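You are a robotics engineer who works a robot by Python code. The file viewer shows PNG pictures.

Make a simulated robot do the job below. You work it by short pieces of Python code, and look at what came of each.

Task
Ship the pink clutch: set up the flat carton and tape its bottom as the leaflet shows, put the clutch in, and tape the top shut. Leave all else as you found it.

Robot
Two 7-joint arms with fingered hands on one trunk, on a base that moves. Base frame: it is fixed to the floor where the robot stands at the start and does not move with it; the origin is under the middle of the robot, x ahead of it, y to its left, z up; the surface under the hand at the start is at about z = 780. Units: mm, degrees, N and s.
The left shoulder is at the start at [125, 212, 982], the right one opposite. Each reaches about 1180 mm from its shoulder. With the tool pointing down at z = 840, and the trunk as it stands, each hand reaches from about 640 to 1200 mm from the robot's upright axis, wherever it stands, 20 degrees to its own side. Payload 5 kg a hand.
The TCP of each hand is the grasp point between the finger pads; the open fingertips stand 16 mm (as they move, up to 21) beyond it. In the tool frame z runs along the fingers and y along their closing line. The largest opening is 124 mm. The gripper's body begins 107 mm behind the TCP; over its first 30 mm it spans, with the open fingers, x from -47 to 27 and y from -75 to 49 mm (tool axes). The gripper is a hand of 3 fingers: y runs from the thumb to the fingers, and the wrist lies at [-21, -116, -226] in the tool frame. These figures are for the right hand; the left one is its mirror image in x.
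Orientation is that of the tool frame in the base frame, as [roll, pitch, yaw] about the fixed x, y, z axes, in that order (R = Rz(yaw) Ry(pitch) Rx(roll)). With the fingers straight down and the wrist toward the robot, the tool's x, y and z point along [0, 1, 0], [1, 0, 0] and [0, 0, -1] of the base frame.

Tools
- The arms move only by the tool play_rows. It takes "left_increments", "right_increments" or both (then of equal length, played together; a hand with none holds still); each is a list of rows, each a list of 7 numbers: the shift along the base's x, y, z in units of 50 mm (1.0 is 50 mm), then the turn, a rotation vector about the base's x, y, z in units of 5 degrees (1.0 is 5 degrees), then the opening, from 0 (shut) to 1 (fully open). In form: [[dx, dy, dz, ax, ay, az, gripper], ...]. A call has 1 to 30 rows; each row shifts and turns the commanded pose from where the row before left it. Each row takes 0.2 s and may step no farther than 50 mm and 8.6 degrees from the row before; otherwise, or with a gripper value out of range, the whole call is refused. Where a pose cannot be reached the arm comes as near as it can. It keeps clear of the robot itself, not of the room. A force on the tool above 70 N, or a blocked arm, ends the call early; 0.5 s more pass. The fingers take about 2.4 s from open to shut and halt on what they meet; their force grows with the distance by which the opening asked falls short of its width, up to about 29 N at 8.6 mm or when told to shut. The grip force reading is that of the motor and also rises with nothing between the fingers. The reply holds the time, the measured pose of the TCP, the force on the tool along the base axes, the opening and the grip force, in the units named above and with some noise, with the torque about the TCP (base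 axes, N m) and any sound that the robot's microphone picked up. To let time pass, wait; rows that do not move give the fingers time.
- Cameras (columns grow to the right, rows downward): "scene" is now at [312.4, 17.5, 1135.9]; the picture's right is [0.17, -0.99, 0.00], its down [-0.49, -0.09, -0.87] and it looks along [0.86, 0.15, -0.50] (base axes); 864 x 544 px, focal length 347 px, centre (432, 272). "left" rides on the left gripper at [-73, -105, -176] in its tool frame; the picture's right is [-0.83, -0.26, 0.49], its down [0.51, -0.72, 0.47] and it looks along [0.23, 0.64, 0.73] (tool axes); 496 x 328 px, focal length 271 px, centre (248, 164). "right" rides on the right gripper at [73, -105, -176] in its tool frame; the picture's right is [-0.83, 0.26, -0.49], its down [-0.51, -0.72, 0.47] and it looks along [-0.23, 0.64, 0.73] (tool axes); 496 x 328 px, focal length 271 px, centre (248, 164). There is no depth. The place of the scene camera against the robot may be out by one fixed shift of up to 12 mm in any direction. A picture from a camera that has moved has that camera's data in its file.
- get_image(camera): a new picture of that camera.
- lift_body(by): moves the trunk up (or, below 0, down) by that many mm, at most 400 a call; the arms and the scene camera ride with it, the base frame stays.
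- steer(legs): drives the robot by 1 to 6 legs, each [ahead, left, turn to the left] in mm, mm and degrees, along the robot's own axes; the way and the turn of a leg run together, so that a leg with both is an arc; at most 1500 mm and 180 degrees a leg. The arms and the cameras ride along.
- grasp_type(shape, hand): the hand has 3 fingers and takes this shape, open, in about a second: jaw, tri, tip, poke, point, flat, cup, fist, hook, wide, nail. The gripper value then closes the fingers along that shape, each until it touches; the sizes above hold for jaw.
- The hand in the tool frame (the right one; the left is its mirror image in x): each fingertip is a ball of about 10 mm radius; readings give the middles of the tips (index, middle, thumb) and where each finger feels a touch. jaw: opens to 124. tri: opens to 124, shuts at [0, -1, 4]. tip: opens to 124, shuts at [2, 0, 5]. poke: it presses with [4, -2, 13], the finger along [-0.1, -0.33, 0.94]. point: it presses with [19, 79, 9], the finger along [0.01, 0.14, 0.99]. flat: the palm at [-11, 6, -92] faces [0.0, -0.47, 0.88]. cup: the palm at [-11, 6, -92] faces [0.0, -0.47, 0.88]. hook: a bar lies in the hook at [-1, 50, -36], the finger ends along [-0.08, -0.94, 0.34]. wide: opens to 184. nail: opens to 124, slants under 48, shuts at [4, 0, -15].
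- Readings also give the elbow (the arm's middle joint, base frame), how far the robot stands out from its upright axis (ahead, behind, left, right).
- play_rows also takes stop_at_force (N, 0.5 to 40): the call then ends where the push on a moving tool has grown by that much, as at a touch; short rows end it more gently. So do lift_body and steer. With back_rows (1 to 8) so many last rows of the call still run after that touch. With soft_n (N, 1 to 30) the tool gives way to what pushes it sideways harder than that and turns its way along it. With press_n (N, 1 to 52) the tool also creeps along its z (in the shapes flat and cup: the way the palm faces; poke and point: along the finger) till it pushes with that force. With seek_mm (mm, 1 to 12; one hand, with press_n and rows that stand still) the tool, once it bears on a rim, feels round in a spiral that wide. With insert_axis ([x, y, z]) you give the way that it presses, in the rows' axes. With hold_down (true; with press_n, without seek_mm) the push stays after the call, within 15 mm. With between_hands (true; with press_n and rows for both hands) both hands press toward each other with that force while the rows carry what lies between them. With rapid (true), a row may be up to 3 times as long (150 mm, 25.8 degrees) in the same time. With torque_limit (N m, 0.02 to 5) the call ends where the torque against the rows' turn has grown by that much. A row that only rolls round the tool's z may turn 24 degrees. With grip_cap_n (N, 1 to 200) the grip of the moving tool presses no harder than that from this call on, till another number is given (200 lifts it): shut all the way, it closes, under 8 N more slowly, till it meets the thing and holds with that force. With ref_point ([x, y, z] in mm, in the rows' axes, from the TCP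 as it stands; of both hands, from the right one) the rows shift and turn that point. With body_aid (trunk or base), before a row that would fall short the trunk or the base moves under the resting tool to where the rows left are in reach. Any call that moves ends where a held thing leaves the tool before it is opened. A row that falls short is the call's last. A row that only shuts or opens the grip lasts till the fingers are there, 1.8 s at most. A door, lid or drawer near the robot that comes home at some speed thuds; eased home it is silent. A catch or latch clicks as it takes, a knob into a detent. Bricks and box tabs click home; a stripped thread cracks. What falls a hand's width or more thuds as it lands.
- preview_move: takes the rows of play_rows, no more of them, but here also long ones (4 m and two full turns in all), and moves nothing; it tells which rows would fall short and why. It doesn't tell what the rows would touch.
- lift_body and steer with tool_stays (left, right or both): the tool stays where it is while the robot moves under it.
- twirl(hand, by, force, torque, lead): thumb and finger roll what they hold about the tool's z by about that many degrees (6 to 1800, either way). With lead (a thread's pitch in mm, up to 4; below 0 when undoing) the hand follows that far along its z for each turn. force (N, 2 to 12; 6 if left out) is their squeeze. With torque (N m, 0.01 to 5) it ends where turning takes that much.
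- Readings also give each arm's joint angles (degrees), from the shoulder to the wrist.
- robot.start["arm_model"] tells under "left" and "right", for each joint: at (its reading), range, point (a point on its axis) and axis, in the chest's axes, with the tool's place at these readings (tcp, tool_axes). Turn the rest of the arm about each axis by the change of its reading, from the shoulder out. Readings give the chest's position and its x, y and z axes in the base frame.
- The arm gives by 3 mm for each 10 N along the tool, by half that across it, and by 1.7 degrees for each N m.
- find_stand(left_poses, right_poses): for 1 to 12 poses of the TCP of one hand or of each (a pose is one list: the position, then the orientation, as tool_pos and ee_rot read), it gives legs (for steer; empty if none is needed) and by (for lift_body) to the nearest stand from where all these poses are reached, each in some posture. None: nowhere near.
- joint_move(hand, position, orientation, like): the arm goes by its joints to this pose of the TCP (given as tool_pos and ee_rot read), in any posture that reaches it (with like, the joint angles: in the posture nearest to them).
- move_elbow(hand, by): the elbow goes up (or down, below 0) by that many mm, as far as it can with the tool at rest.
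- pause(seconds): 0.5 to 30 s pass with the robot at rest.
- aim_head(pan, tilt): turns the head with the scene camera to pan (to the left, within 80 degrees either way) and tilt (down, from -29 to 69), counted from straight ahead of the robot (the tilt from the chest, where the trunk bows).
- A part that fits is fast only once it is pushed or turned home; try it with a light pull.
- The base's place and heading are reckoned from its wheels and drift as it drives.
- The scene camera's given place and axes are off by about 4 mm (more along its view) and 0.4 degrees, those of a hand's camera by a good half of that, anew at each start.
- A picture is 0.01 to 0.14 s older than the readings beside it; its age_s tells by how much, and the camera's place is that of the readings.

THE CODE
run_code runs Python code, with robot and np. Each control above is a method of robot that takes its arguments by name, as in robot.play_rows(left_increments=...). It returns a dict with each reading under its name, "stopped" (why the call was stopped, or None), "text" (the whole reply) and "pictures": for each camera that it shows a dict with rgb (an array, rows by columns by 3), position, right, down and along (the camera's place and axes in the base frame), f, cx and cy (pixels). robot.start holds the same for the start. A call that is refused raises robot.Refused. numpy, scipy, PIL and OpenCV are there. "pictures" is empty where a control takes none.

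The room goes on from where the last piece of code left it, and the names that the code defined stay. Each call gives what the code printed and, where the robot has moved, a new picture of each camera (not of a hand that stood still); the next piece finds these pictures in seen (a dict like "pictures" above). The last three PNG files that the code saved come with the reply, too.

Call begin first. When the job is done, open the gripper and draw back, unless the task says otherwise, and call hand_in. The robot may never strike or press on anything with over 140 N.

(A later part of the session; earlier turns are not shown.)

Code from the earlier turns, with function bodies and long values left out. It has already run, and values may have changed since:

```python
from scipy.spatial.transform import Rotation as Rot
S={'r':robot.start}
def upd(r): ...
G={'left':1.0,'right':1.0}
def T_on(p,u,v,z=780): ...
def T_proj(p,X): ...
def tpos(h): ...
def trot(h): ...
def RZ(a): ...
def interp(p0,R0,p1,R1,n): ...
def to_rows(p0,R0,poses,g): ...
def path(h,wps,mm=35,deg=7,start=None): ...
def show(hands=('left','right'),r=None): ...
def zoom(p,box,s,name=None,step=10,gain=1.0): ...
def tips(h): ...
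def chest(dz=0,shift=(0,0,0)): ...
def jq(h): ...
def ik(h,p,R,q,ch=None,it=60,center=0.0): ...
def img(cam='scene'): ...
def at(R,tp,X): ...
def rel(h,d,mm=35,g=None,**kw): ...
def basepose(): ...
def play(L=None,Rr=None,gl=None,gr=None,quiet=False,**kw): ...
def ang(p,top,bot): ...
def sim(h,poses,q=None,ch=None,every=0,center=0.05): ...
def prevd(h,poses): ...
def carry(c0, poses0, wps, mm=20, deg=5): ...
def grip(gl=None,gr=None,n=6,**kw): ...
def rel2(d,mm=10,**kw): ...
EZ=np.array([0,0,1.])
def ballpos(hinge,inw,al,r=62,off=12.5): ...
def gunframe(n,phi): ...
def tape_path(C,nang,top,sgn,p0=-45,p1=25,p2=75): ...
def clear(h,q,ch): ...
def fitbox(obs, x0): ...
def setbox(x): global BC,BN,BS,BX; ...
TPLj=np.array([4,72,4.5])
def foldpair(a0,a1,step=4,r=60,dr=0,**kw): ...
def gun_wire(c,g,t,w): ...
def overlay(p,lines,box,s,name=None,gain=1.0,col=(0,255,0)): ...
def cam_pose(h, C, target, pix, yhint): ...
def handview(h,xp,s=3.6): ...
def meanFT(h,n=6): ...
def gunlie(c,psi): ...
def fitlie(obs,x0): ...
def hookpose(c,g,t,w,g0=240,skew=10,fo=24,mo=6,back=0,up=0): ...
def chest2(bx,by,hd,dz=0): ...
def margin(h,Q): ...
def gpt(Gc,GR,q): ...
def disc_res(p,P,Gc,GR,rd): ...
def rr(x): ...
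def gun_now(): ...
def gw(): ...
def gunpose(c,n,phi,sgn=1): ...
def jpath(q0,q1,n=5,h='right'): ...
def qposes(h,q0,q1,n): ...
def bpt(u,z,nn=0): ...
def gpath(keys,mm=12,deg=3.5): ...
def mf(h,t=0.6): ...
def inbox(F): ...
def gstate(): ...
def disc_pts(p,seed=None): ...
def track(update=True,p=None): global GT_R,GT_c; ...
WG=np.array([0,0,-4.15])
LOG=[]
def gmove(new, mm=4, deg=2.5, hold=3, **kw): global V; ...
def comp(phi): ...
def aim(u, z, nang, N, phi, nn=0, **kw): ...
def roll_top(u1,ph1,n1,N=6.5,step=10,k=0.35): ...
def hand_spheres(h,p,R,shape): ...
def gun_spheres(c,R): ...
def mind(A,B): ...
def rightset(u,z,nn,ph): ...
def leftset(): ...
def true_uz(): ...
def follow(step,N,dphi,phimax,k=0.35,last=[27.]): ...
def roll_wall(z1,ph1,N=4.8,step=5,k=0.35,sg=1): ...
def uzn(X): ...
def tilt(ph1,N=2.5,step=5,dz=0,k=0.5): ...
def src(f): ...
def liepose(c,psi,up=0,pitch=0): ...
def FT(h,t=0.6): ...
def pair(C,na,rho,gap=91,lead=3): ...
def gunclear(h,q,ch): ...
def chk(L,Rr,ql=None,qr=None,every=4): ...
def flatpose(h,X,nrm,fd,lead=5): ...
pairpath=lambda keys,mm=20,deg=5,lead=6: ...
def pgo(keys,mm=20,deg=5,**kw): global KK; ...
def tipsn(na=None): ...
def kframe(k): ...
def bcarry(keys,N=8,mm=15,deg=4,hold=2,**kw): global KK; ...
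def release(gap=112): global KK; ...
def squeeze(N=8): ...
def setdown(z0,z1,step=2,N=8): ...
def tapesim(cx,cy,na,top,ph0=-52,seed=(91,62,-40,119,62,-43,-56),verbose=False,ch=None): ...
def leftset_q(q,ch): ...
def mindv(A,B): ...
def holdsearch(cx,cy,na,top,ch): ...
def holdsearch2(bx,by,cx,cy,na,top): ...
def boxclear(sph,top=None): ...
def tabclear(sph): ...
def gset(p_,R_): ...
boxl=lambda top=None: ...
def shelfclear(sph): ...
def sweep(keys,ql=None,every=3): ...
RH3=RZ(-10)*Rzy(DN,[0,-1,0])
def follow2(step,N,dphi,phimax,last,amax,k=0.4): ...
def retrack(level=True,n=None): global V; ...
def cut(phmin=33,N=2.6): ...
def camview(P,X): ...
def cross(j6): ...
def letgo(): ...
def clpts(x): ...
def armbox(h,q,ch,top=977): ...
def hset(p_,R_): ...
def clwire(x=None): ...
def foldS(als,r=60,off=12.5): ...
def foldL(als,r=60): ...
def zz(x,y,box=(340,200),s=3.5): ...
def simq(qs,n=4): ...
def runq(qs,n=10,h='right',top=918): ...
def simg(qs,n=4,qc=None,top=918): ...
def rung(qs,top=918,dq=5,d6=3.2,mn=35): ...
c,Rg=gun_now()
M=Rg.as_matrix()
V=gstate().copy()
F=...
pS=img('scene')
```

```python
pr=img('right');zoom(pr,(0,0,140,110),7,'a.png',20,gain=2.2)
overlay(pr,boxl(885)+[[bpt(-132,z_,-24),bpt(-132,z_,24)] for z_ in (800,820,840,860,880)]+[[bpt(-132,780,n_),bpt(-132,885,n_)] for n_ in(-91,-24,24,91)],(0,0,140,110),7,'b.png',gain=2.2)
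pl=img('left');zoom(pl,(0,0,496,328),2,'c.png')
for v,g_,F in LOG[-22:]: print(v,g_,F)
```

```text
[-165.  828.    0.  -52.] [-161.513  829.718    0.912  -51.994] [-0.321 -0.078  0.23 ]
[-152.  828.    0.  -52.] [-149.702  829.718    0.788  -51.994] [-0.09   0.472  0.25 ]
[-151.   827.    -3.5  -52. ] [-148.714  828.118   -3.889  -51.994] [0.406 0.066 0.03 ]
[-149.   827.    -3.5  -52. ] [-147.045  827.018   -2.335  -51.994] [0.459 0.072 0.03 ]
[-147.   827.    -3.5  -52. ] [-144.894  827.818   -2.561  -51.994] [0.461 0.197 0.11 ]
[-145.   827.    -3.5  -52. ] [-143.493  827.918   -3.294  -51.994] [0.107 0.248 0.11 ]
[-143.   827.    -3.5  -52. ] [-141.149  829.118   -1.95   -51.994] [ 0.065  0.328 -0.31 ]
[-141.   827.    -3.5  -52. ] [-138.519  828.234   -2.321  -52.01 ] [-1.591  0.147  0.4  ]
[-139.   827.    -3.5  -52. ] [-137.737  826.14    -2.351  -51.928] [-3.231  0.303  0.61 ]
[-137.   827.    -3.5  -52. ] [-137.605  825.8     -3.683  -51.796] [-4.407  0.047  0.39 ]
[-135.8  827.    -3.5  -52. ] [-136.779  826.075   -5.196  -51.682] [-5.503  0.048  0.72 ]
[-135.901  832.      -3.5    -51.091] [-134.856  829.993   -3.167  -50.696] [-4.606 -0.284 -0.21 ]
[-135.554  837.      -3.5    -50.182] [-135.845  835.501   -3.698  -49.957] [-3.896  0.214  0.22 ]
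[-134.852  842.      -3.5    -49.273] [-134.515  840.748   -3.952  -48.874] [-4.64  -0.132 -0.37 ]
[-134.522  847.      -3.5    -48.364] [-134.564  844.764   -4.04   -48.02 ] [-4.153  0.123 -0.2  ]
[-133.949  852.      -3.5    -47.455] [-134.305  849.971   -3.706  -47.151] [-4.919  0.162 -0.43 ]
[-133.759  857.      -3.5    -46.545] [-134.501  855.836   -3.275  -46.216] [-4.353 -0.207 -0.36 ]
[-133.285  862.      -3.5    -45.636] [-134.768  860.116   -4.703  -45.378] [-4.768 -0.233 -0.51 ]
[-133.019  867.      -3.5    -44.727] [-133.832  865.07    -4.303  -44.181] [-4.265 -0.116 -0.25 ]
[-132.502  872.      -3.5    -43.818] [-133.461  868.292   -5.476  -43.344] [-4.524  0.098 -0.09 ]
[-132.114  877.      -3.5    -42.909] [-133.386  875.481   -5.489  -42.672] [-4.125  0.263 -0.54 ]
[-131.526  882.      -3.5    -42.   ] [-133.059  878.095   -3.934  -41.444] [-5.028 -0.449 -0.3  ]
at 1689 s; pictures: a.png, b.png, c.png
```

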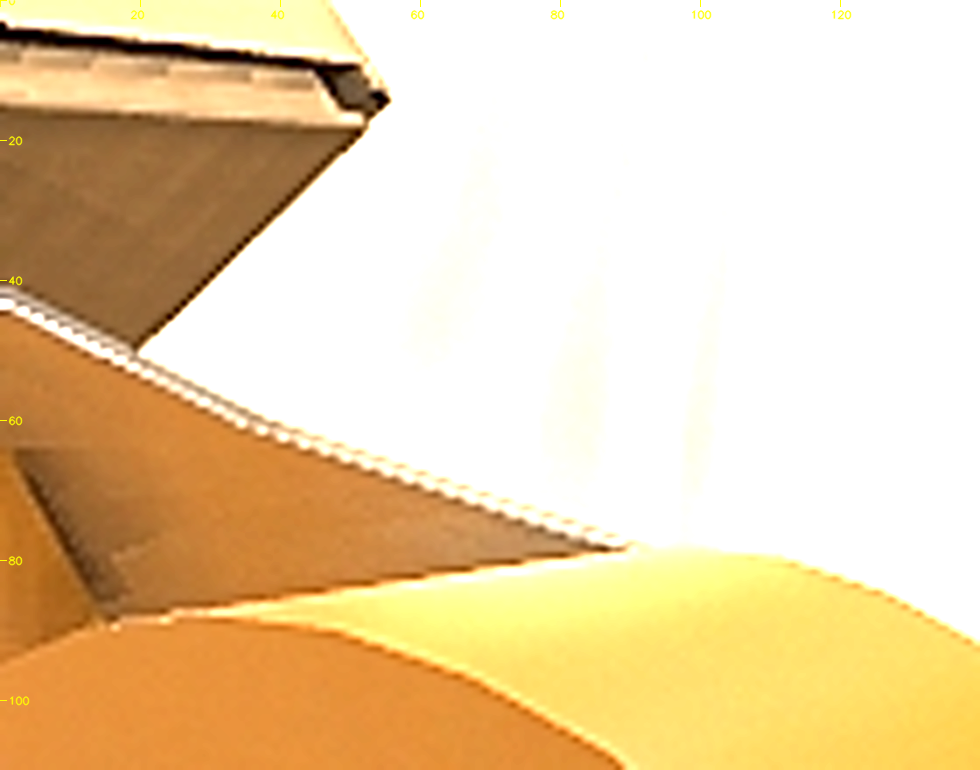

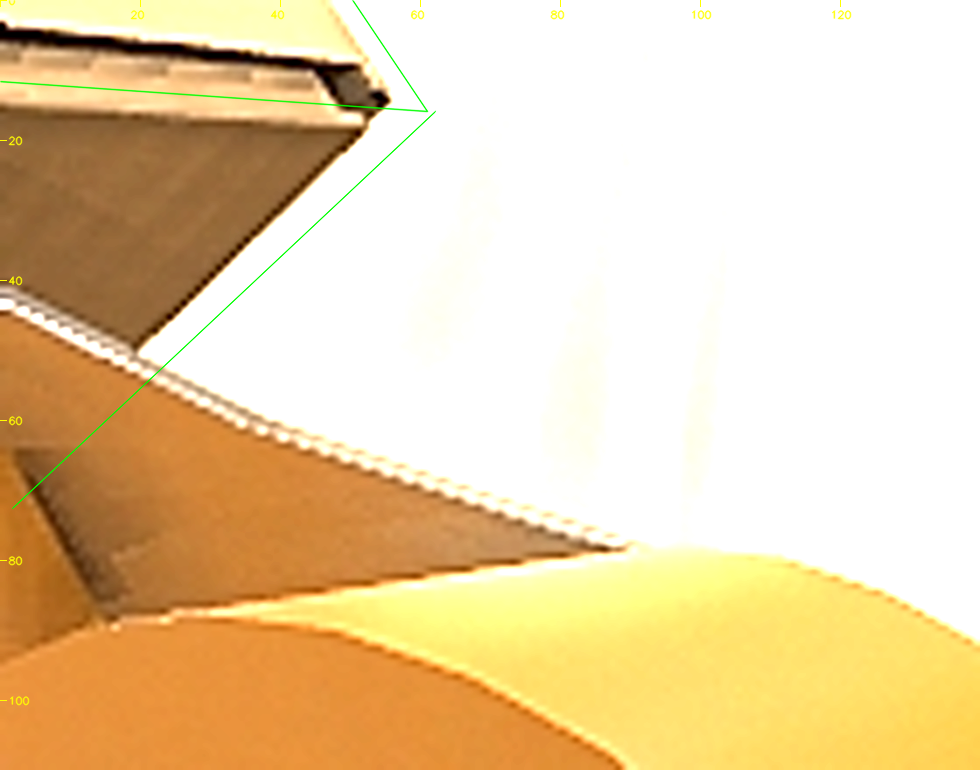

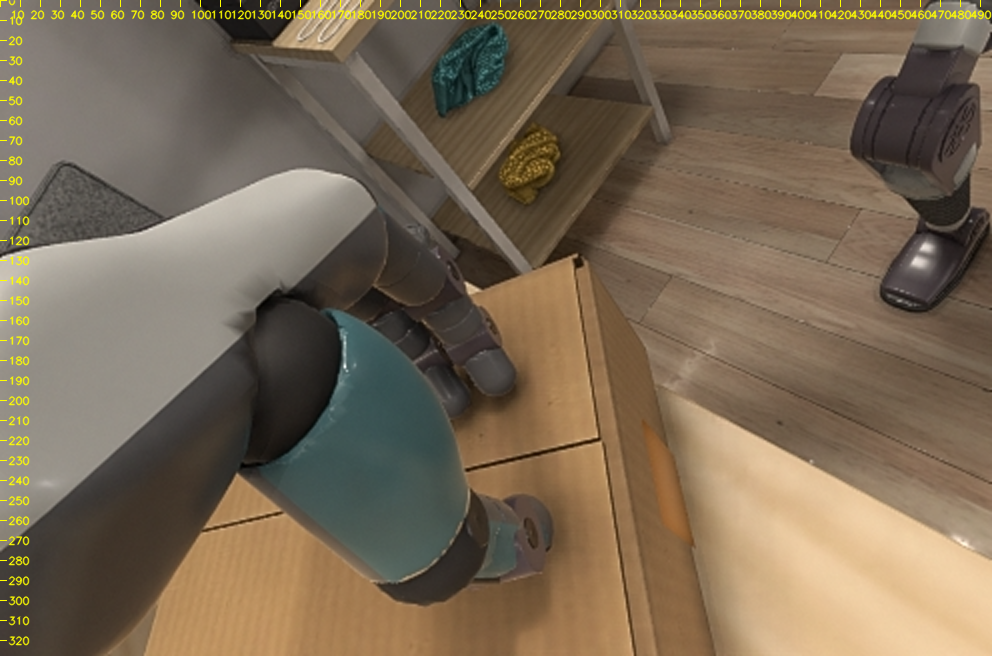

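```python
roll_wall(889,-40,N=5.0,k=0.5,sg=-1,step=3.5)
lst=[-90.]
for i in range(16):
    na=follow2(2.5,3.8,3.2,-10,lst,0);print('   na',round(na))
    if na>-8 and V[3]>=-12: break
    if 'snap' in S['r']['text']: break
track(update=False)
pS=img('scene');zoom(pS,(440,200,580,300),7,'b.png');None
```

```text
cmd [-131.54  885.5    -3.5   -41.  ] is [-133.254  880.722   -4.408  -40.181] F [-4.654  0.087 -0.58 ] L [-0.  0. 16.]
cmd [-131.367  889.      -3.5    -40.   ] is [-132.444  887.765   -3.348  -39.87 ] F [-5.576  0.122  0.93 ] L [-0.  0. 15.]
cmd [-131.233  891.604   -3.5    -36.8  ] is [-127.996  893.872   -3.428  -37.17 ] F [0.031 0.265 0.18 ] L [ 1. -0. 18.] heard: rip
   na -76
cmd [-128.694  892.981   -3.5    -33.6  ] is [-127.463  893.441   -2.416  -33.703] F [0.392 0.093 0.13 ] L [ 0.  1. 17.]
   na -64
cmd [-125.99   893.864   -3.5    -30.4  ] is [-123.984  895.687   -2.925  -30.683] F [-0.093  0.199  0.38 ] L [-1.  0. 17.]
   na -52
cmd [-123.158  894.158   -3.5    -27.2  ] is [-121.572  895.58    -2.19   -27.682] F [0.222 0.071 0.21 ] L [-1.  0. 17.]
   na -40
cmd [-120.313  893.826   -3.5    -24.   ] is [-117.198  896.199   -2.896  -24.395] F [0.28  0.305 0.19 ] L [-1.  1. 16.]
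   na -28
cmd [-117.602  892.922   -3.5    -20.8  ] is [-114.117  895.621   -5.464  -21.117] F [ 0.128 -0.136 -0.1  ] L [-1. -0. 16.]
   na -16
cmd [-115.102  891.467   -3.5    -17.6  ] is [-111.828  892.042   -3.142  -17.799] F [-0.089 -0.046 -0.04 ] L [-1. -0. 17.]
   na -4
cmd [-112.602  889.985   -3.5    -14.4  ] is [-109.401  893.409   -3.62   -14.881] F [-0.178 -0.071  0.69 ] L [-2.  0. 17.]
   na 0
cmd [-110.102  888.75    -3.5    -11.2  ] is [-108.666  892.635   -2.808  -11.61 ] F [ 0.22  -0.031  0.46 ] L [-0.  1. 16.]
   na 0
track: roller moved (g,t,n) [-1.134  0.994  0.09 ] rot [-0.712  0.648 -0.227] rms 0.19
at 1704 s; pictures: scene, right, b.png
```

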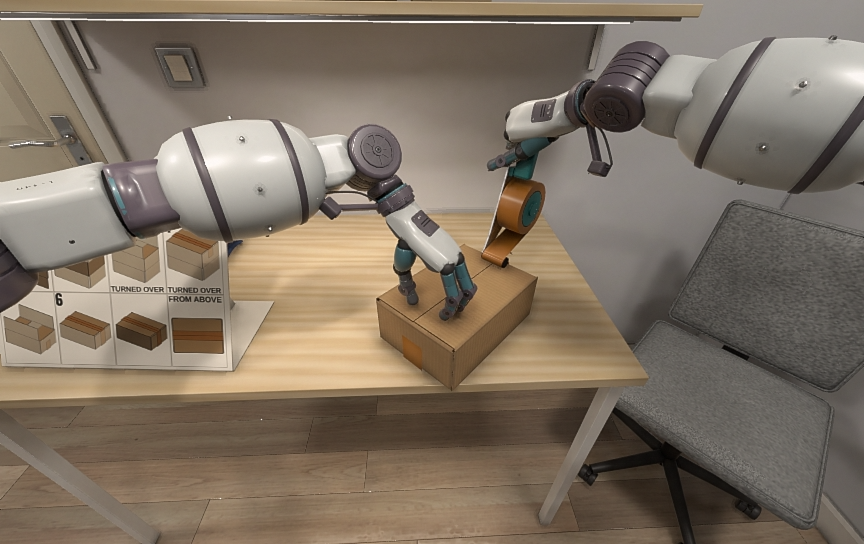

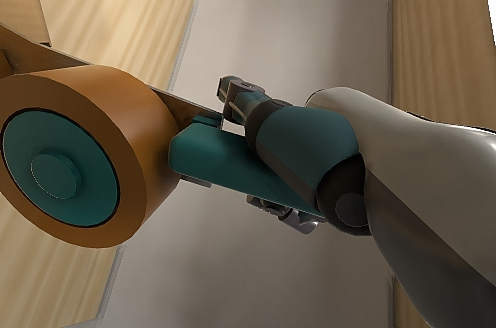

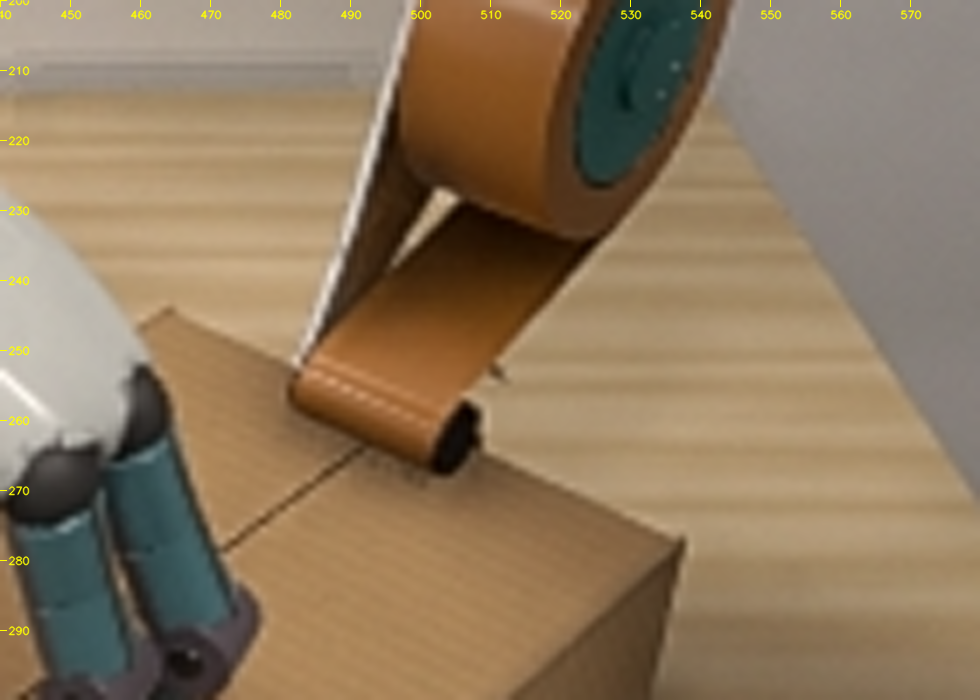

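```python
zoom(pS,(475,235,535,280),16,'a.png',10,gain=1.2)
for i in range(8):
    F=gmove([V[0],V[1]-(1.5 if LOG[-1][2][2]<4.5 else 0.8),V[2],V[3]],mm=2)
    if F[2]>6: break
track(update=False)
pS=img('scene');zoom(pS,(465,235,535,285),14,'b.png',10,gain=1.2);None
```

```text
cmd [-110.102  887.25    -3.5    -11.2  ] is [-103.98   892.044   -2.996  -11.993] F [-0.349  0.235  3.27 ] L [-1.  1. 17.]
cmd [-110.102  885.75    -3.5    -11.2  ] is [-105.445  890.019   -2.155  -12.472] F [-0.829 -0.164  5.44 ] L [-0.  0. 16.] heard: rip
cmd [-110.102  884.95    -3.5    -11.2  ] is [-103.522  889.713   -3.343  -12.793] F [-0.57   0.311  6.2  ] L [-2.  1. 16.]
track: roller moved (g,t,n) [ 0.061 -2.898  1.681] rot [-0.158  0.564  0.679] rms 0.22
at 1707 s; pictures: scene, right, a.png, b.png
```

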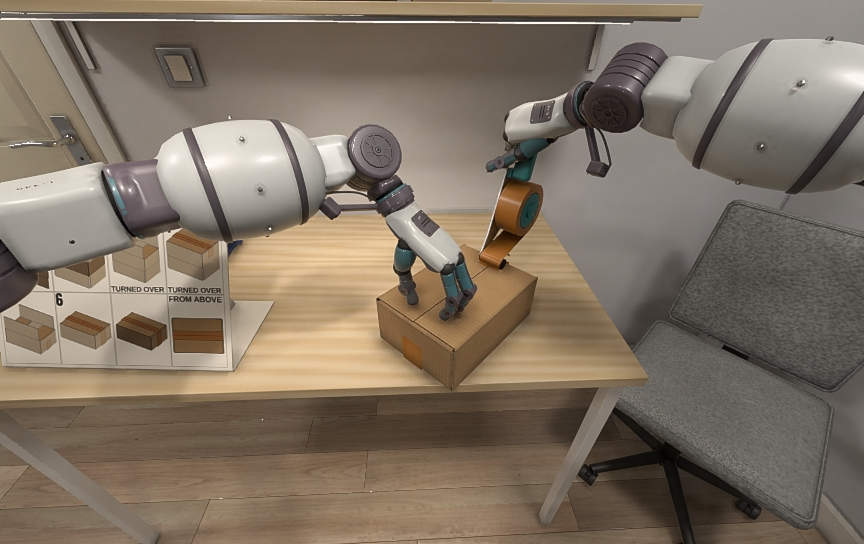

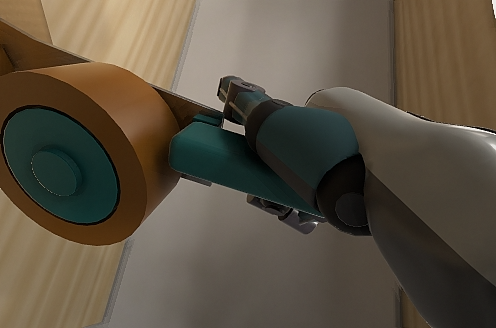

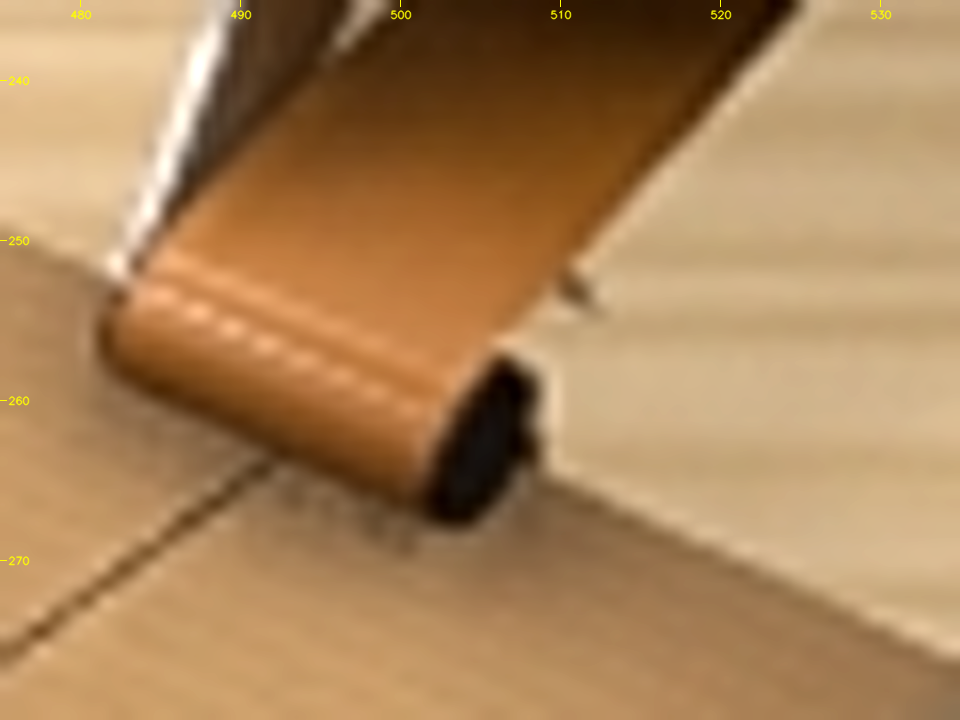

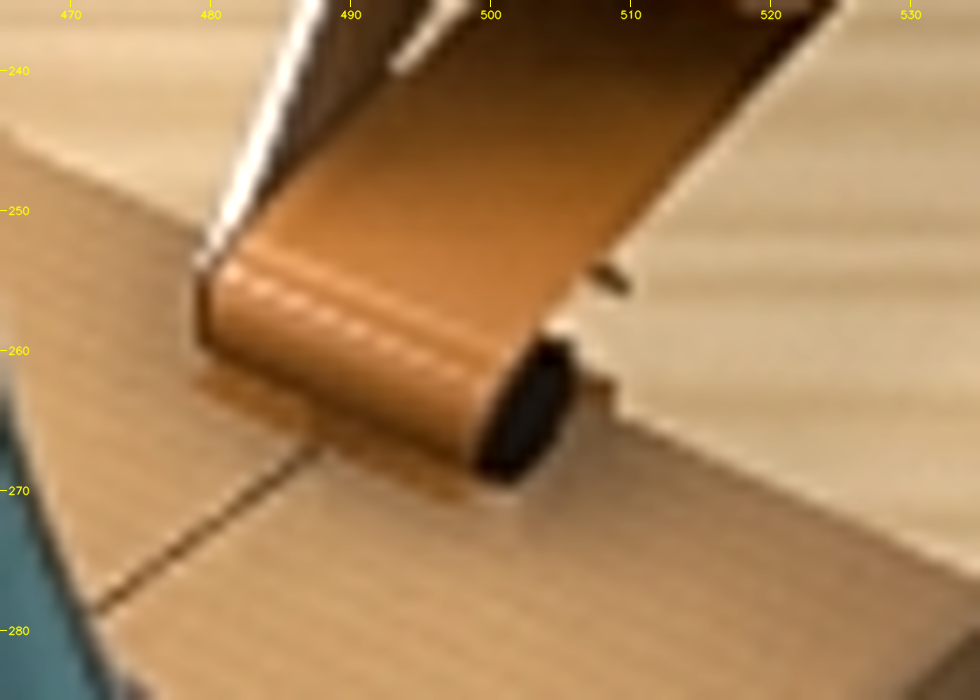

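```python
roll_top(-55,0,-3,N=6.5)
pS=img('scene');zoom(pS,(440,220,560,310),8,'a.png',10,gain=1.1)
print('left clearance',mindv(leftset(),gset(tpos('right'),trot('right'))))
roll_top(-8,7,-2.5,N=6.5)
print('left clearance',mindv(leftset(),gset(tpos('right'),trot('right'))))
track(update=False)
pS=img('scene');zoom(pS,(400,200,560,340),6,'b.png',10,gain=1.1);None
```

```text
cmd [-100.918  884.845   -3.417   -9.333] is [-93.989 890.949  -3.604 -10.696] F [-0.279  0.317  5.01 ] L [-2.  1. 16.]
cmd [-91.735 884.324  -3.333  -7.467] is [-84.635 891.47   -4.916  -8.747] F [-0.841 -0.205  7.27 ] L [-2.  0. 15.] heard: rip
cmd [-82.551 884.593  -3.25   -5.6  ] is [-74.256 890.421  -5.76   -7.115] F [-0.664 -0.112  7.82 ] L [-2.  1. 16.]
cmd [-73.367 885.055  -3.167  -3.733] is [-64.013 889.707  -3.433  -5.442] F [-1.128  0.018  8.76 ] L [-2.  1. 15.] heard: rip
cmd [-64.184 885.846  -3.083  -1.867] is [-56.189 890.999  -4.627  -3.398] F [-0.887 -0.161 10.21 ] L [-1.  1. 16.]
cmd [-55.    887.145  -3.      0.   ] is [-47.616 889.789  -4.324  -1.271] F [-0.644  0.215  7.27 ] L [-2.  0. 16.]
left clearance 87.54303150780339
cmd [-45.6   887.414  -2.9     1.4  ] is [-38.698 891.626  -2.784   0.176] F [-0.653 -0.456  5.45 ] L [-1.  0. 16.] heard: rip
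cmd [-36.2   887.047  -2.8     2.8  ] is [-28.112 890.41   -3.187   1.496] F [-0.587 -0.387  7.58 ] L [-2.  0. 16.]
cmd [-26.8   887.425  -2.7     4.2  ] is [-19.876 891.662  -4.04    2.888] F [-0.686 -0.134  6.34 ] L [-1.  0. 16.] heard: rip
cmd [-17.4   887.369  -2.6     5.6  ] is [-10.55  890.862  -1.722   4.18 ] F [-0.633 -0.106  8.35 ] L [-1.  2. 15.]
cmd [ -8.    888.016  -2.5     7.   ] is [ -0.687 890.671  -2.8     5.878] F [-0.707  0.487  7.07 ] L [-1.  1. 16.]
left clearance 40.563973330767595
track: roller moved (g,t,n) [-1.465  1.448 -0.369] rot [-0.002  0.622 -0.337] rms 0.22
at 1721 s; pictures: scene, right, a.png, b.png
```

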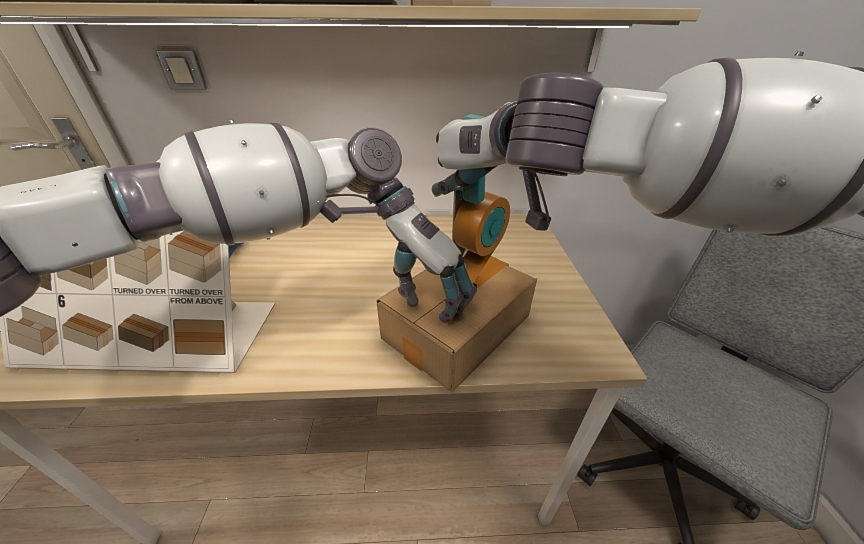

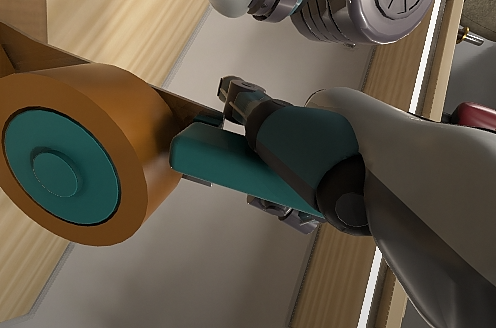

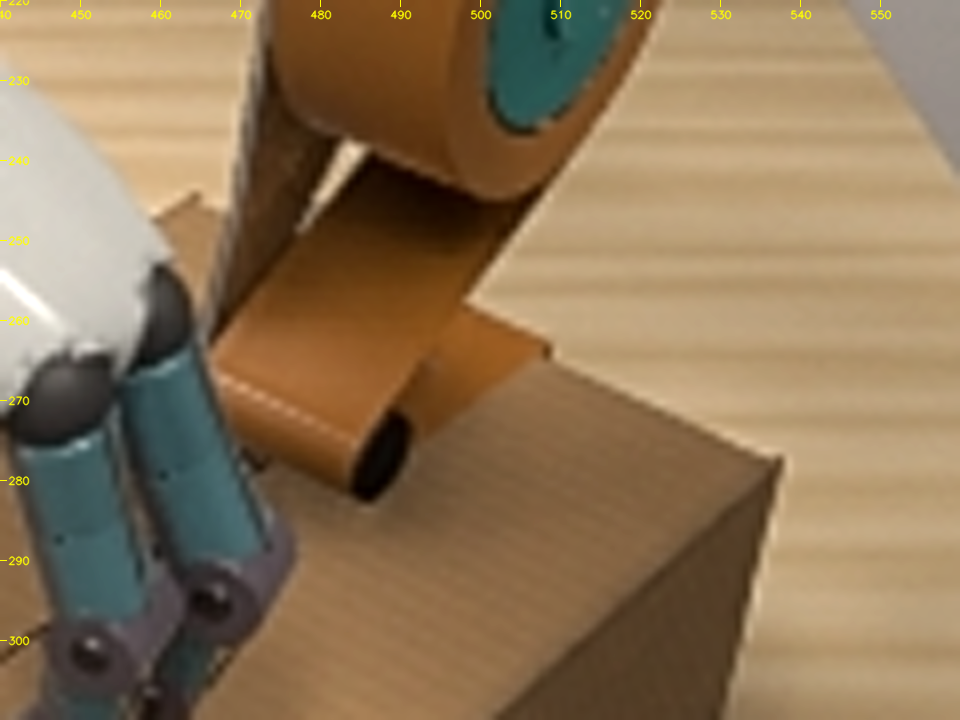

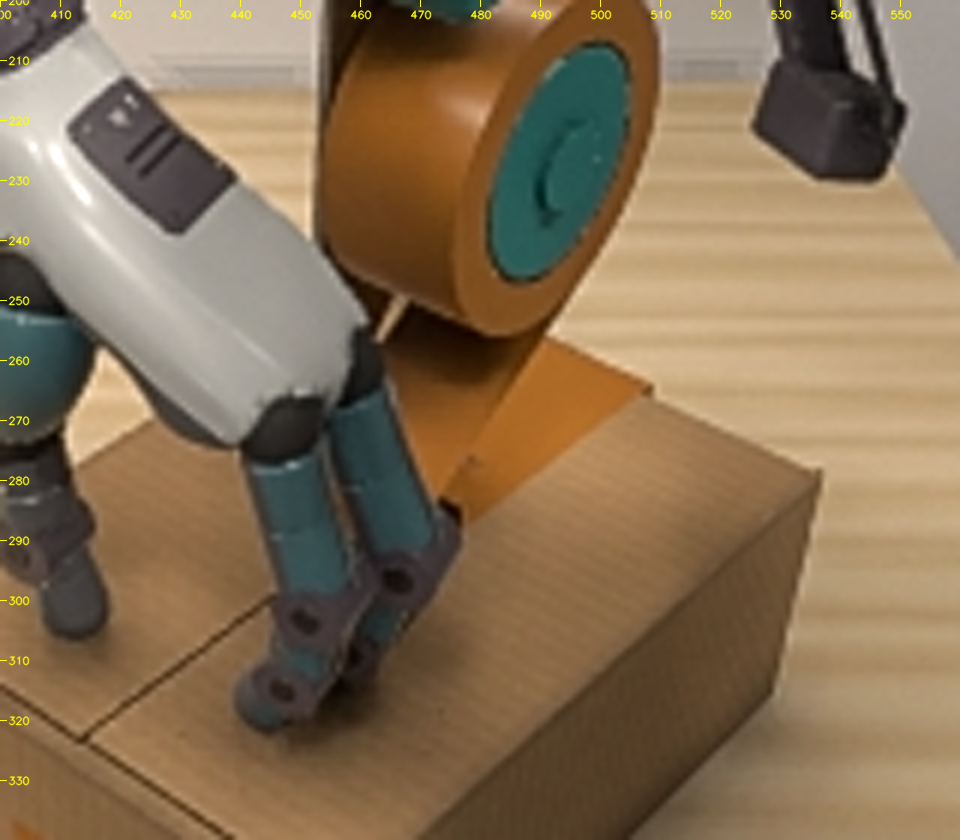

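```python
GS=gset(tpos('right'),trot('right'))
pL,RLc=tpos('left'),trot('left')
tgt=at(RH3,TPLj,bpt(-20,895+14,66))
wl=[(pL+EZ*22+BS*5,RLc),(pL+EZ*45+BN*85+BS*10,RLc),(tgt[0]+EZ*30+BN*25+BS*20,RH3),tgt]
ps=path('left',wl,14,4)
Q,w=sim('left',ps);ch=chest()
for i in range(0,len(ps),2):
    print(uzn(ps[i][0]).round(),Q[i].round().astype(int).tolist(),'gun %.0f'%mindv(leftset_q(Q[i],ch),GS),'%.0f %s'%clear('left',Q[i],ch))
print(w,Q[-1].round(),mindv(leftset_q(Q[-1],ch),GS),clear('left',Q[-1],ch))
keys=[tuple(gstate()),(104,890,-2,28),(125,890,-2,36),(143,875,-2,70),(143,826,-2,74),(143,826,-2,42),(168,920,-40,38),(162,990,-85,23),(0,1005,-165,0)]
_=sweep(keys,Q[-1],every=3)
```

```text
[ 93. 911.  -1.] [120, 31, -88, 90, 121, -74, -66] gun 41 81 leaf
[ 96. 925.  11.] [119, 31, -83, 89, 119, -77, -65] gun 45 77 leaf
[ 97. 931.  35.] [117, 32, -80, 86, 118, -81, -66] gun 45 65 leaf
[ 99. 938.  59.] [116, 32, -78, 84, 118, -84, -68] gun 46 55 leaf
[100. 945.  84.] [116, 32, -76, 81, 117, -87, -70] gun 46 46 leaf
[ 84. 944. 102.] [115, 31, -75, 78, 115, -85, -67] gun 34 40 leaf
[ 69. 944. 120.] [115, 30, -73, 75, 113, -84, -64] gun 30 35 leaf
[ 53. 944. 138.] [115, 29, -72, 72, 111, -82, -61] gun 36 31 leaf
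[ 40. 936. 141.] [114, 28, -71, 70, 109, -81, -59] gun 38 29 leaf
[ 30. 921. 129.] [112, 27, -71, 70, 107, -80, -58] gun 33 29 leaf
1.2225153570908056e-05 [112.  26. -71.  70. 107. -80. -58.] 28.64222493475077 (np.float64(30.566503355402887), 'leaf')
[ 17. 891.  -3.] 10 [124, 46, -83, 122, 24, -65, -8] arm 296 table shelf 203 box -9 tab 96 left 20
[ 69. 890.  -2.] 21 [122, 38, -84, 130, 13, -81, -10] arm 288 table shelf 261 box -10 tab 95 left 28
[115. 890.  -2.] 32 [121, 27, -88, 135, 2, -96, -15] arm 284 table shelf 324 box -10 tab 95 left 58
[131. 885.  -2.] 47 [117, 17, -96, 135, -15, -107, -26] arm 261 table shelf 369 box -15 tab 90 left 55
[140. 877.  -2.] 64 [107, 11, -103, 130, -38, -107, -44] arm 177 table shelf 407 box -8 tab 82 left 71
[143. 842.  -2.] 73 [92, 12, -102, 125, -55, -97, -55] arm 113 table shelf 448 box -5 tab 47 left 106
[143. 826.  -2.] 63 [82, 14, -89, 128, -54, -90, -57] arm 126 table shelf 443 box -5 tab 31 left 97
[143. 826.  -2.] 47 [76, 13, -73, 133, -40, -87, -57] arm 143 table shelf 416 box -5 tab 31 left 77
[151. 857. -15.] 41 [75, 10, -63, 136, -33, -90, -62] arm 144 table shelf 395 box 3 tab 62 left 69
[164. 904. -34.] 39 [75, 5, -57, 140, -29, -95, -69] arm 137 table shelf 379 box 21 tab 109 left 86
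[166. 948. -58.] 32 [77, -1, -46, 142, -21, -102, -75] arm 125 table shelf 360 box 56 tab 153 left 111
[162. 990. -85.] 23 [83, -5, -33, 143, -10, -111, -76] arm 110 table shelf 342 box 94 tab 196 left 144
[ 113.  994. -109.] 16 [85, 1, -20, 141, 4, -111, -73] arm 107 table shelf 311 box 95 tab 200 left 162
[  65.  999. -133.] 9 [86, 10, -11, 137, 20, -109, -66] arm 115 table shelf 272 box 102 tab 204 left 172
[  16. 1004. -157.] 2 [86, 21, -6, 130, 34, -103, -60] arm 141 table shelf 234 box 114 tab 208 left 193
[  -0. 1005. -165.] 0 [86, 25, -5, 127, 38, -100, -59] arm 153 table shelf 222 box 119 tab 210 left 200
worst 4.195218763656685e-05
at 1721 s; pictures: none, as the robot has not moved
```

```python
gp_=gpath([tuple(gstate()),(104,890,-2,28),(125,890,-2,36),(143,875,-2,70)],15,5);GSs=[GS]+[gset(*x) for x in gp_]
for yaw,tl,u_,n_ in ((0,0,-20,66),(0,0,-40,68),(-10,0,-20,66),(-10,0,-40,68),(-20,0,-30,68),(0,10,-20,66),(-10,10,-20,66),(-10,10,-35,68),(-20,10,-20,68)):
    Rt=Rot.from_rotvec(BS*np.radians(tl))*RZ(yaw)*RH3
    t_=at(Rt,TPLj,bpt(u_,895,n_));q,e1,e2,pts=ik('left',*t_,np.array([124,31,-92,80,120,-70,-62.]),it=40)
    LS=leftset_q(q,ch);print(yaw,tl,u_,n_,Rt.as_matrix()[:,2].round(2),q.round().astype(int).tolist(),'gun %.0f'%min(mindv(LS,g_) for g_ in GSs),'%.0f %s'%clear('left',q,ch),'wr',pts[5].round(),'elb',pts[3].round(), 'tips z',[round((t_[0]+Rt.apply(v))[2],1) for v in ((-9,71,4),(16,72,5))])
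```

```text
0 0 -20 66 [ 0. -0. -1.] [122, 28, -91, 70, 122, -69, -63] gun 21 38 leaf wr [ 812.   82. 1125.] elb [ 466.  359. 1139.] tips z [np.float64(895.5), np.float64(894.5)]
0 0 -40 68 [ 0. -0. -1.] [122, 25, -91, 66, 122, -70, -65] gun 23 50 leaf wr [ 828.   70. 1125.] elb [ 475.  337. 1138.] tips z [np.float64(895.5), np.float64(894.5)]
-10 0 -20 66 [ 0. -0. -1.] [121, 23, -90, 62, 124, -77, -75] gun 26 52 leaf wr [ 843.   71. 1125.] elb [ 480.  324. 1135.] tips z [np.float64(895.5), np.float64(894.5)]
-10 0 -40 68 [ 0. -0. -1.] [121, 20, -90, 57, 125, -79, -76] gun 28 67 leaf wr [ 859.   58. 1125.] elb [ 487.  299. 1134.] tips z [np.float64(895.5), np.float64(894.5)]
-20 0 -30 68 [ 0. -0. -1.] [121, 16, -89, 50, 126, -87, -87] gun 31 77 leaf wr [ 880.   49. 1125.] elb [ 495.  267. 1134.] tips z [np.float64(895.5), np.float64(894.5)]
0 10 -20 66 [-0.12 -0.12 -0.98] [118, 27, -88, 64, 130, -73, -68] gun 34 9 leaf wr [ 839.  109. 1093.] elb [ 468.  351. 1112.] tips z [np.float64(896.7), np.float64(893.3)]
-10 10 -20 66 [-0.12 -0.12 -0.98] [118, 22, -87, 55, 131, -82, -79] gun 38 27 leaf wr [ 870.   97. 1091.] elb [ 482.  311. 1109.] tips z [np.float64(896.3), np.float64(893.6)]
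-10 10 -35 68 [-0.12 -0.12 -0.98] [118, 19, -87, 50, 132, -83, -80] gun 38 40 leaf wr [ 881.   88. 1091.] elb [ 488.  291. 1109.] tips z [np.float64(896.3), np.float64(893.6)]
-20 10 -20 68 [-0.12 -0.12 -0.98] [118, 15, -87, 43, 132, -92, -91] gun 42 54 leaf wr [ 899.   82. 1089.] elb [ 494.  261. 1109.] tips z [np.float64(895.9), np.float64(894.0)]
at 1721 s; pictures: none, as the robot has not moved
```

```python
Rt=Rot.from_rotvec(BS*np.radians(4))*RZ(-10)*RH3
tgt=at(Rt,TPLj,bpt(-30,895+10,67))
wl=[(pL+EZ*22+BS*5,RLc),(pL+EZ*42+BN*100+BS*10,RLc),(bpt(60,942,160),Rt),(tgt[0]+EZ*22+BN*25+BS*10,Rt),tgt]
ps=path('left',wl,12,4)
Q,w=sim('left',ps);ch=chest()
print([round(mindv(leftset_q(q,ch),GS)) for q in Q],[round(clear('left',q,ch)[0]) for q in Q])
n1=8
play(L=ps[:n1+2],gl=[0.4]*(n1+2));print(clear('left',jq('left'),chest()),inbox(FT('right')[0]-WG))
```

```text
[41, 42, 45, 46, 46, 45, 45, 47, 47, 48, 50, 47, 46, 46, 48, 52, 57, 63, 60, 58, 56, 53, 49, 42, 37, 32] [81, 83, 77, 71, 65, 60, 54, 50, 45, 41, 38, 34, 30, 26, 23, 21, 19, 18, 21, 25, 29, 35, 41, 42, 44, 46]
t 1723.6 stopped: None
  L [694.528   3.828 932.2  ] z [-0.0, -0.0, -1.0] y [-0.5, -0.86, 0.0] F [-0.168  0.89   0.4  ] T [0.02, -0.0, -0.01] gap 50.1 gf 0.1 jaw J [122, 33, -88, 80, 125, -81, -75] elb [ 451.  397. 1144.]
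   > right_touch: [[11.9, -5.0, -63.0], [-12.0, 0.6, -71.0], [27.6, -5.7, -82.1]]
(np.float64(49.139254746783536), 'leaf') [-0.958 -0.413  8.36 ]
at 1724 s; pictures: scene, left
```

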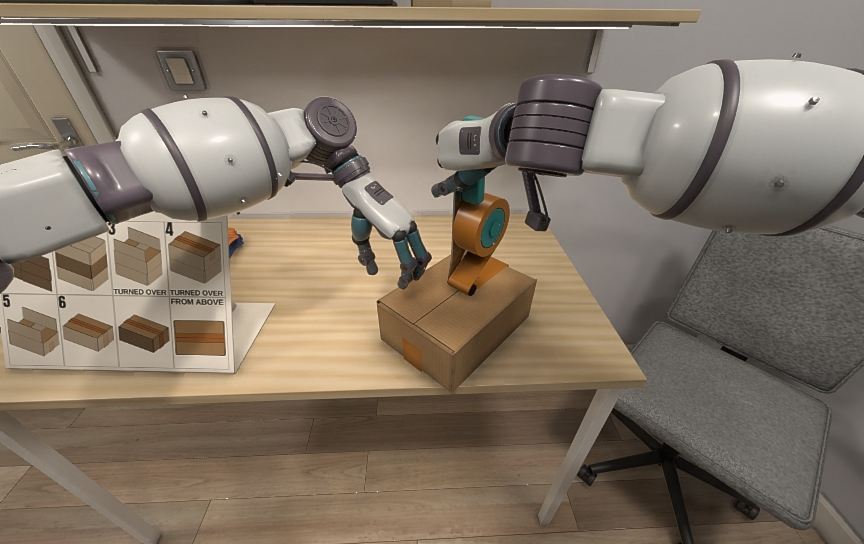

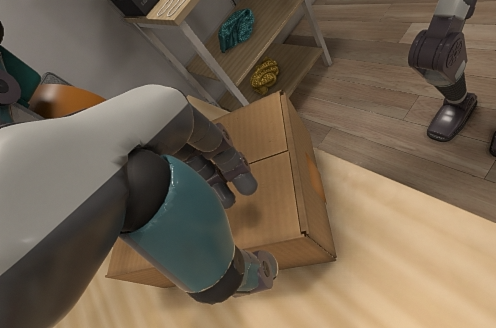

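```python
r=upd(robot.move_elbow(hand='left',by=35));print(jq('left').round(),clear('left',jq('left'),chest()))
wl=[(bpt(62,942,145),Rt),(tgt[0]+EZ*22+BN*15+BS*8,Rt),tgt]
ps=path('left',wl,10,3)
Q,w=sim('left',ps,center=0);ch=chest()
print([round(mindv(leftset_q(q,ch),GS)) for q in Q],[round(clear('left',q,ch)[0]) for q in Q])
gs=list(np.linspace(0.4,1,12)[1:])
play(L=ps+[ps[-1]]*2,gl=gs);print(clear('left',jq('left'),chest()),[uzn(t).round() for t in tips('left')])
```

```text
[126.  32. -94.  80. 129. -78. -77.] (np.float64(58.18136549188898), 'leaf')
[48, 45, 43, 43, 44, 47, 51, 48, 46, 46, 45, 42, 39, 36, 34, 32] [55, 52, 50, 48, 46, 45, 44, 45, 47, 49, 52, 55, 59, 58, 57, 57]
t 1728.8 stopped: None
  L [791.972 -38.534 903.7  ] z [-0.05, -0.05, -1.0] y [-0.34, -0.94, 0.07] F [ 0.786 -0.178 -0.6  ] T [-0.05, 0.03, -0.02] gap 121.7 gf 0.0 jaw J [123, 21, -94, 57, 132, -78, -79] elb [ 485.  306. 1144.]
   > left_mean force: [0.11, -0.19, -0.14]
   > right_mean force: [-0.19, -0.07, 4.32]
   > right_touch: [[10.8, -5.3, -62.9], [-12.0, 0.2, -71.6], [28.2, -5.0, -82.1]]
(np.float64(58.242278177624456), 'leaf') [array([-19., 905.,  62.]), array([-42., 903.,  71.]), array([ 33., 897., 196.])]
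at 1729 s; pictures: scene, left
```

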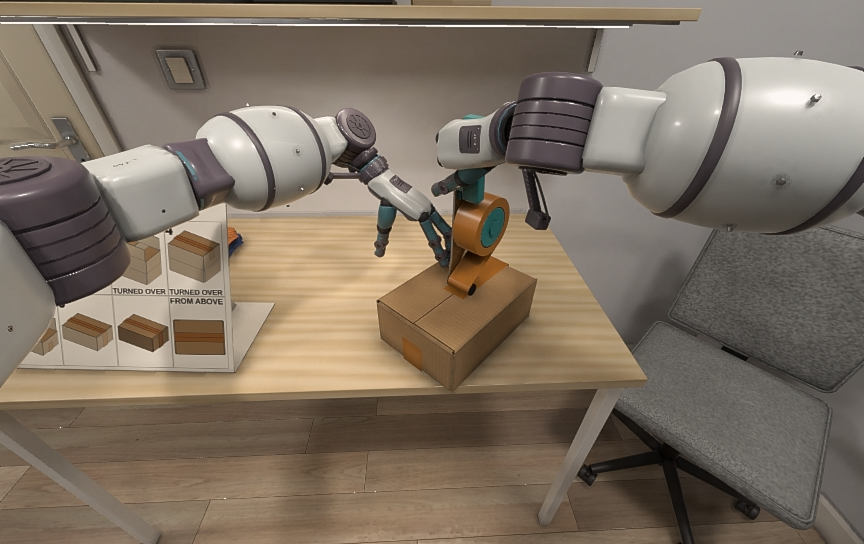

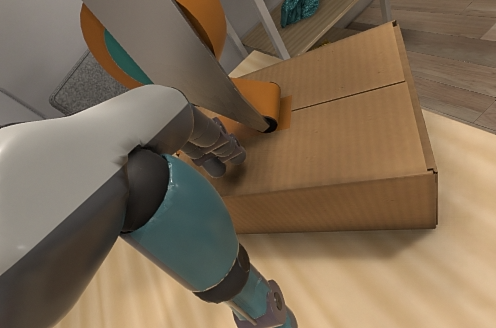

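```python
rel('left',[0,0,-9],mm=2,stop_at_force=4,quiet=True)
r=upd(robot.play_rows(left_increments=[[0,0,0,0,0,0,G['left']]]*10,press_n=15,hold_down=True));show(['left'])
print([uzn(t).round(1) for t in tips('left')],inbox(FT('left')[0]),clear('left',jq('left'),chest()))
F=gmove(V.copy())
roll_top(45,17,-2.5,N=6.5)
print('left clearance',mindv(leftset(),gset(tpos('right'),trot('right'))))
```

```text
t 1732.6 stopped: None
  L [792.378 -37.468 893.7  ] z [-0.05, -0.09, -0.99] y [-0.34, -0.94, 0.1] F [ 1.251  4.461 15.   ] T [-1.14, 0.11, -0.02] gap 122.0 gf 0.0 jaw J [121, 22, -92, 57, 132, -77, -80] elb [ 484.  310. 1129.]
   > left_mean force: [1.92, 2.77, 12.46]
   > left_still pressing with: 15
   > left_touch: [-, [18.2, 74.9, 16.3], -]
   > right_mean force: [0.21, -0.48, 3.14]
   > right_touch: [[11.8, -5.4, -62.9], [-12.0, -0.1, -70.7], [28.3, -5.1, -82.5]]
[array([-18.4, 896.9,  63.3]), array([-41.3, 895.4,  71.9]), array([ 33.3, 884.4, 196.3])] [ 3.023  3.213 14.67 ] (np.float64(42.86678061484439), 'leaf')
cmd [ -8.    888.016  -2.5     7.   ] is [ -1.115 892.88   -2.856   6.08 ] F [-0.755 -0.024  6.73 ] L [ 3.  4. 14.]
cmd [  2.6   888.097  -2.5     9.   ] is [ 10.241 890.967  -4.232   7.773] F [-0.519 -0.238  5.29 ] L [ 3.  2. 14.]
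cmd [ 13.2   887.673  -2.5    11.   ] is [ 21.951 890.788  -2.989   9.903] F [-0.729  0.012  7.23 ] L [ 2.  4. 14.] heard: rip
cmd [ 23.8   887.929  -2.5    13.   ] is [ 30.003 891.052  -3.288  12.219] F [-1.162 -0.045  8.7  ] L [ 3.  3. 16.]
cmd [ 34.4   888.699  -2.5    15.   ] is [ 42.058 891.611  -3.085  14.001] F [-0.802  0.279  7.81 ] L [ 1.  3. 15.]
cmd [ 45.    889.157  -2.5    17.   ] is [ 51.653 890.509  -2.753  16.308] F [-0.219 -0.25   8.25 ] L [ 3.  3. 14.] heard: rip
left clearance 39.50490801337544
at 1742 s; pictures: scene, right, left
```

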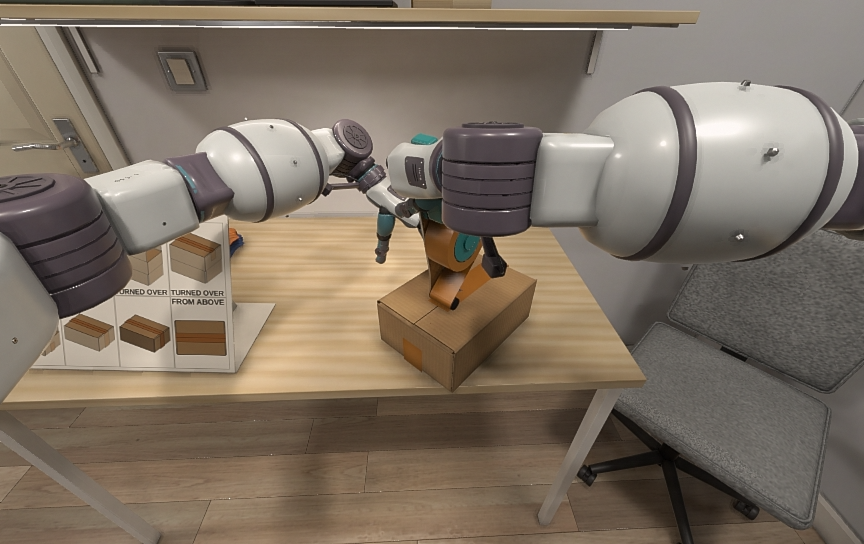

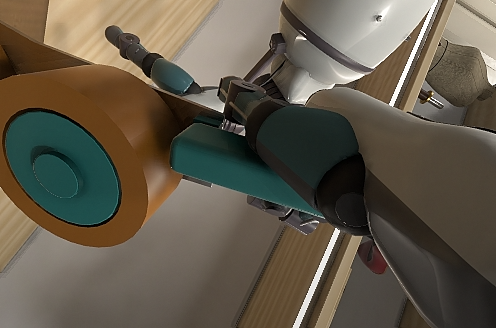

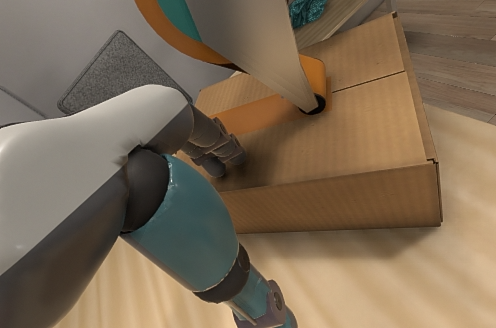

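```python
roll_top(97,28,-2.5,N=6.3)
print('left clearance',mindv(leftset(),gset(tpos('right'),trot('right'))))
ti,tm,_=tips('left');d=ti-tm;print(d);d[2]=0;d/=np.linalg.norm(d)
Rr_=Rot.from_rotvec(np.cross(EZ,d)*np.radians(4.5));P0,R0=tpos('left'),trot('left')
P1=tm+Rr_.apply(P0-tm)+BS*0.5+BN*0.7;R1=Rr_*R0
ps=interp(P0,R0,P1,R1,6);ps+=[ps[-1]]*5
q=sim('left',ps,center=0)[0][-1];print(mindv(leftset_q(q,chest()),gset(tpos('right'),trot('right'))),clear('left',q,chest()))
r=upd(robot.play_rows(left_increments=to_rows(P0,R0,ps,G['left']),press_n=16,hold_down=True));show(['left'])
print([uzn(t).round(1) for t in tips('left')],inbox(FT('left')[0]),clear('left',jq('left'),chest()))
```

```text
cmd [ 55.4  889.84  -2.5   19.2 ] is [ 61.706 890.788  -2.638  18.61 ] F [-0.586 -0.003  9.99 ] L [ 2.  3. 15.]
cmd [ 65.8   891.131  -2.5    21.4  ] is [ 72.292 891.565  -4.095  20.655] F [-0.465 -0.47   5.39 ] L [ 3.  4. 14.] heard: rip
cmd [ 76.2   890.813  -2.5    23.6  ] is [ 81.297 892.5    -1.673  23.217] F [-0.2   -0.049  4.38 ] L [ 3.  4. 15.]
cmd [ 86.6   890.141  -2.5    25.8  ] is [ 89.73  891.563  -3.215  25.792] F [-0.485  0.084  7.41 ] L [ 2.  4. 15.] heard: rip
cmd [ 97.    890.529  -2.5    28.   ] is [102.488 890.999  -0.385  27.756] F [-0.304 -0.024  6.47 ] L [ 2.  3. 15.]
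left clearance 71.92999714218192
[-23.361  10.955   0.634]
67.89460091675011 (np.float64(30.890576541033752), 'leaf')
t 1751.5 stopped: None
  L [790.627 -37.899 891.8  ] z [0.02, -0.12, -0.99] y [-0.34, -0.93, 0.11] F [-0.691  3.971 16.   ] T [-1.15, 0.26, -0.11] gap 122.2 gf 0.1 jaw J [120, 24, -91, 61, 131, -73, -81] elb [ 480.  330. 1126.]
   > left_mean force: [0.29, 3.86, 15.89]
   > left_still pressing with: 16
   > left_touch: [-, [9.7, 74.9, 15.1], -]
   > right_mean force: [-0.06, -0.28, 1.81]
   > right_touch: [[11.9, -5.9, -63.4], [-11.2, -0.7, -71.0], [26.7, -6.7, -83.0]]
[array([-17.4, 895.1,  61.7]), array([-40.3, 895.9,  70.4]), array([ 33.7, 881.8, 194.9])] [ 3.337  2.012 15.98 ] (np.float64(31.657453146711916), 'leaf')
at 1752 s; pictures: scene, right, left
```

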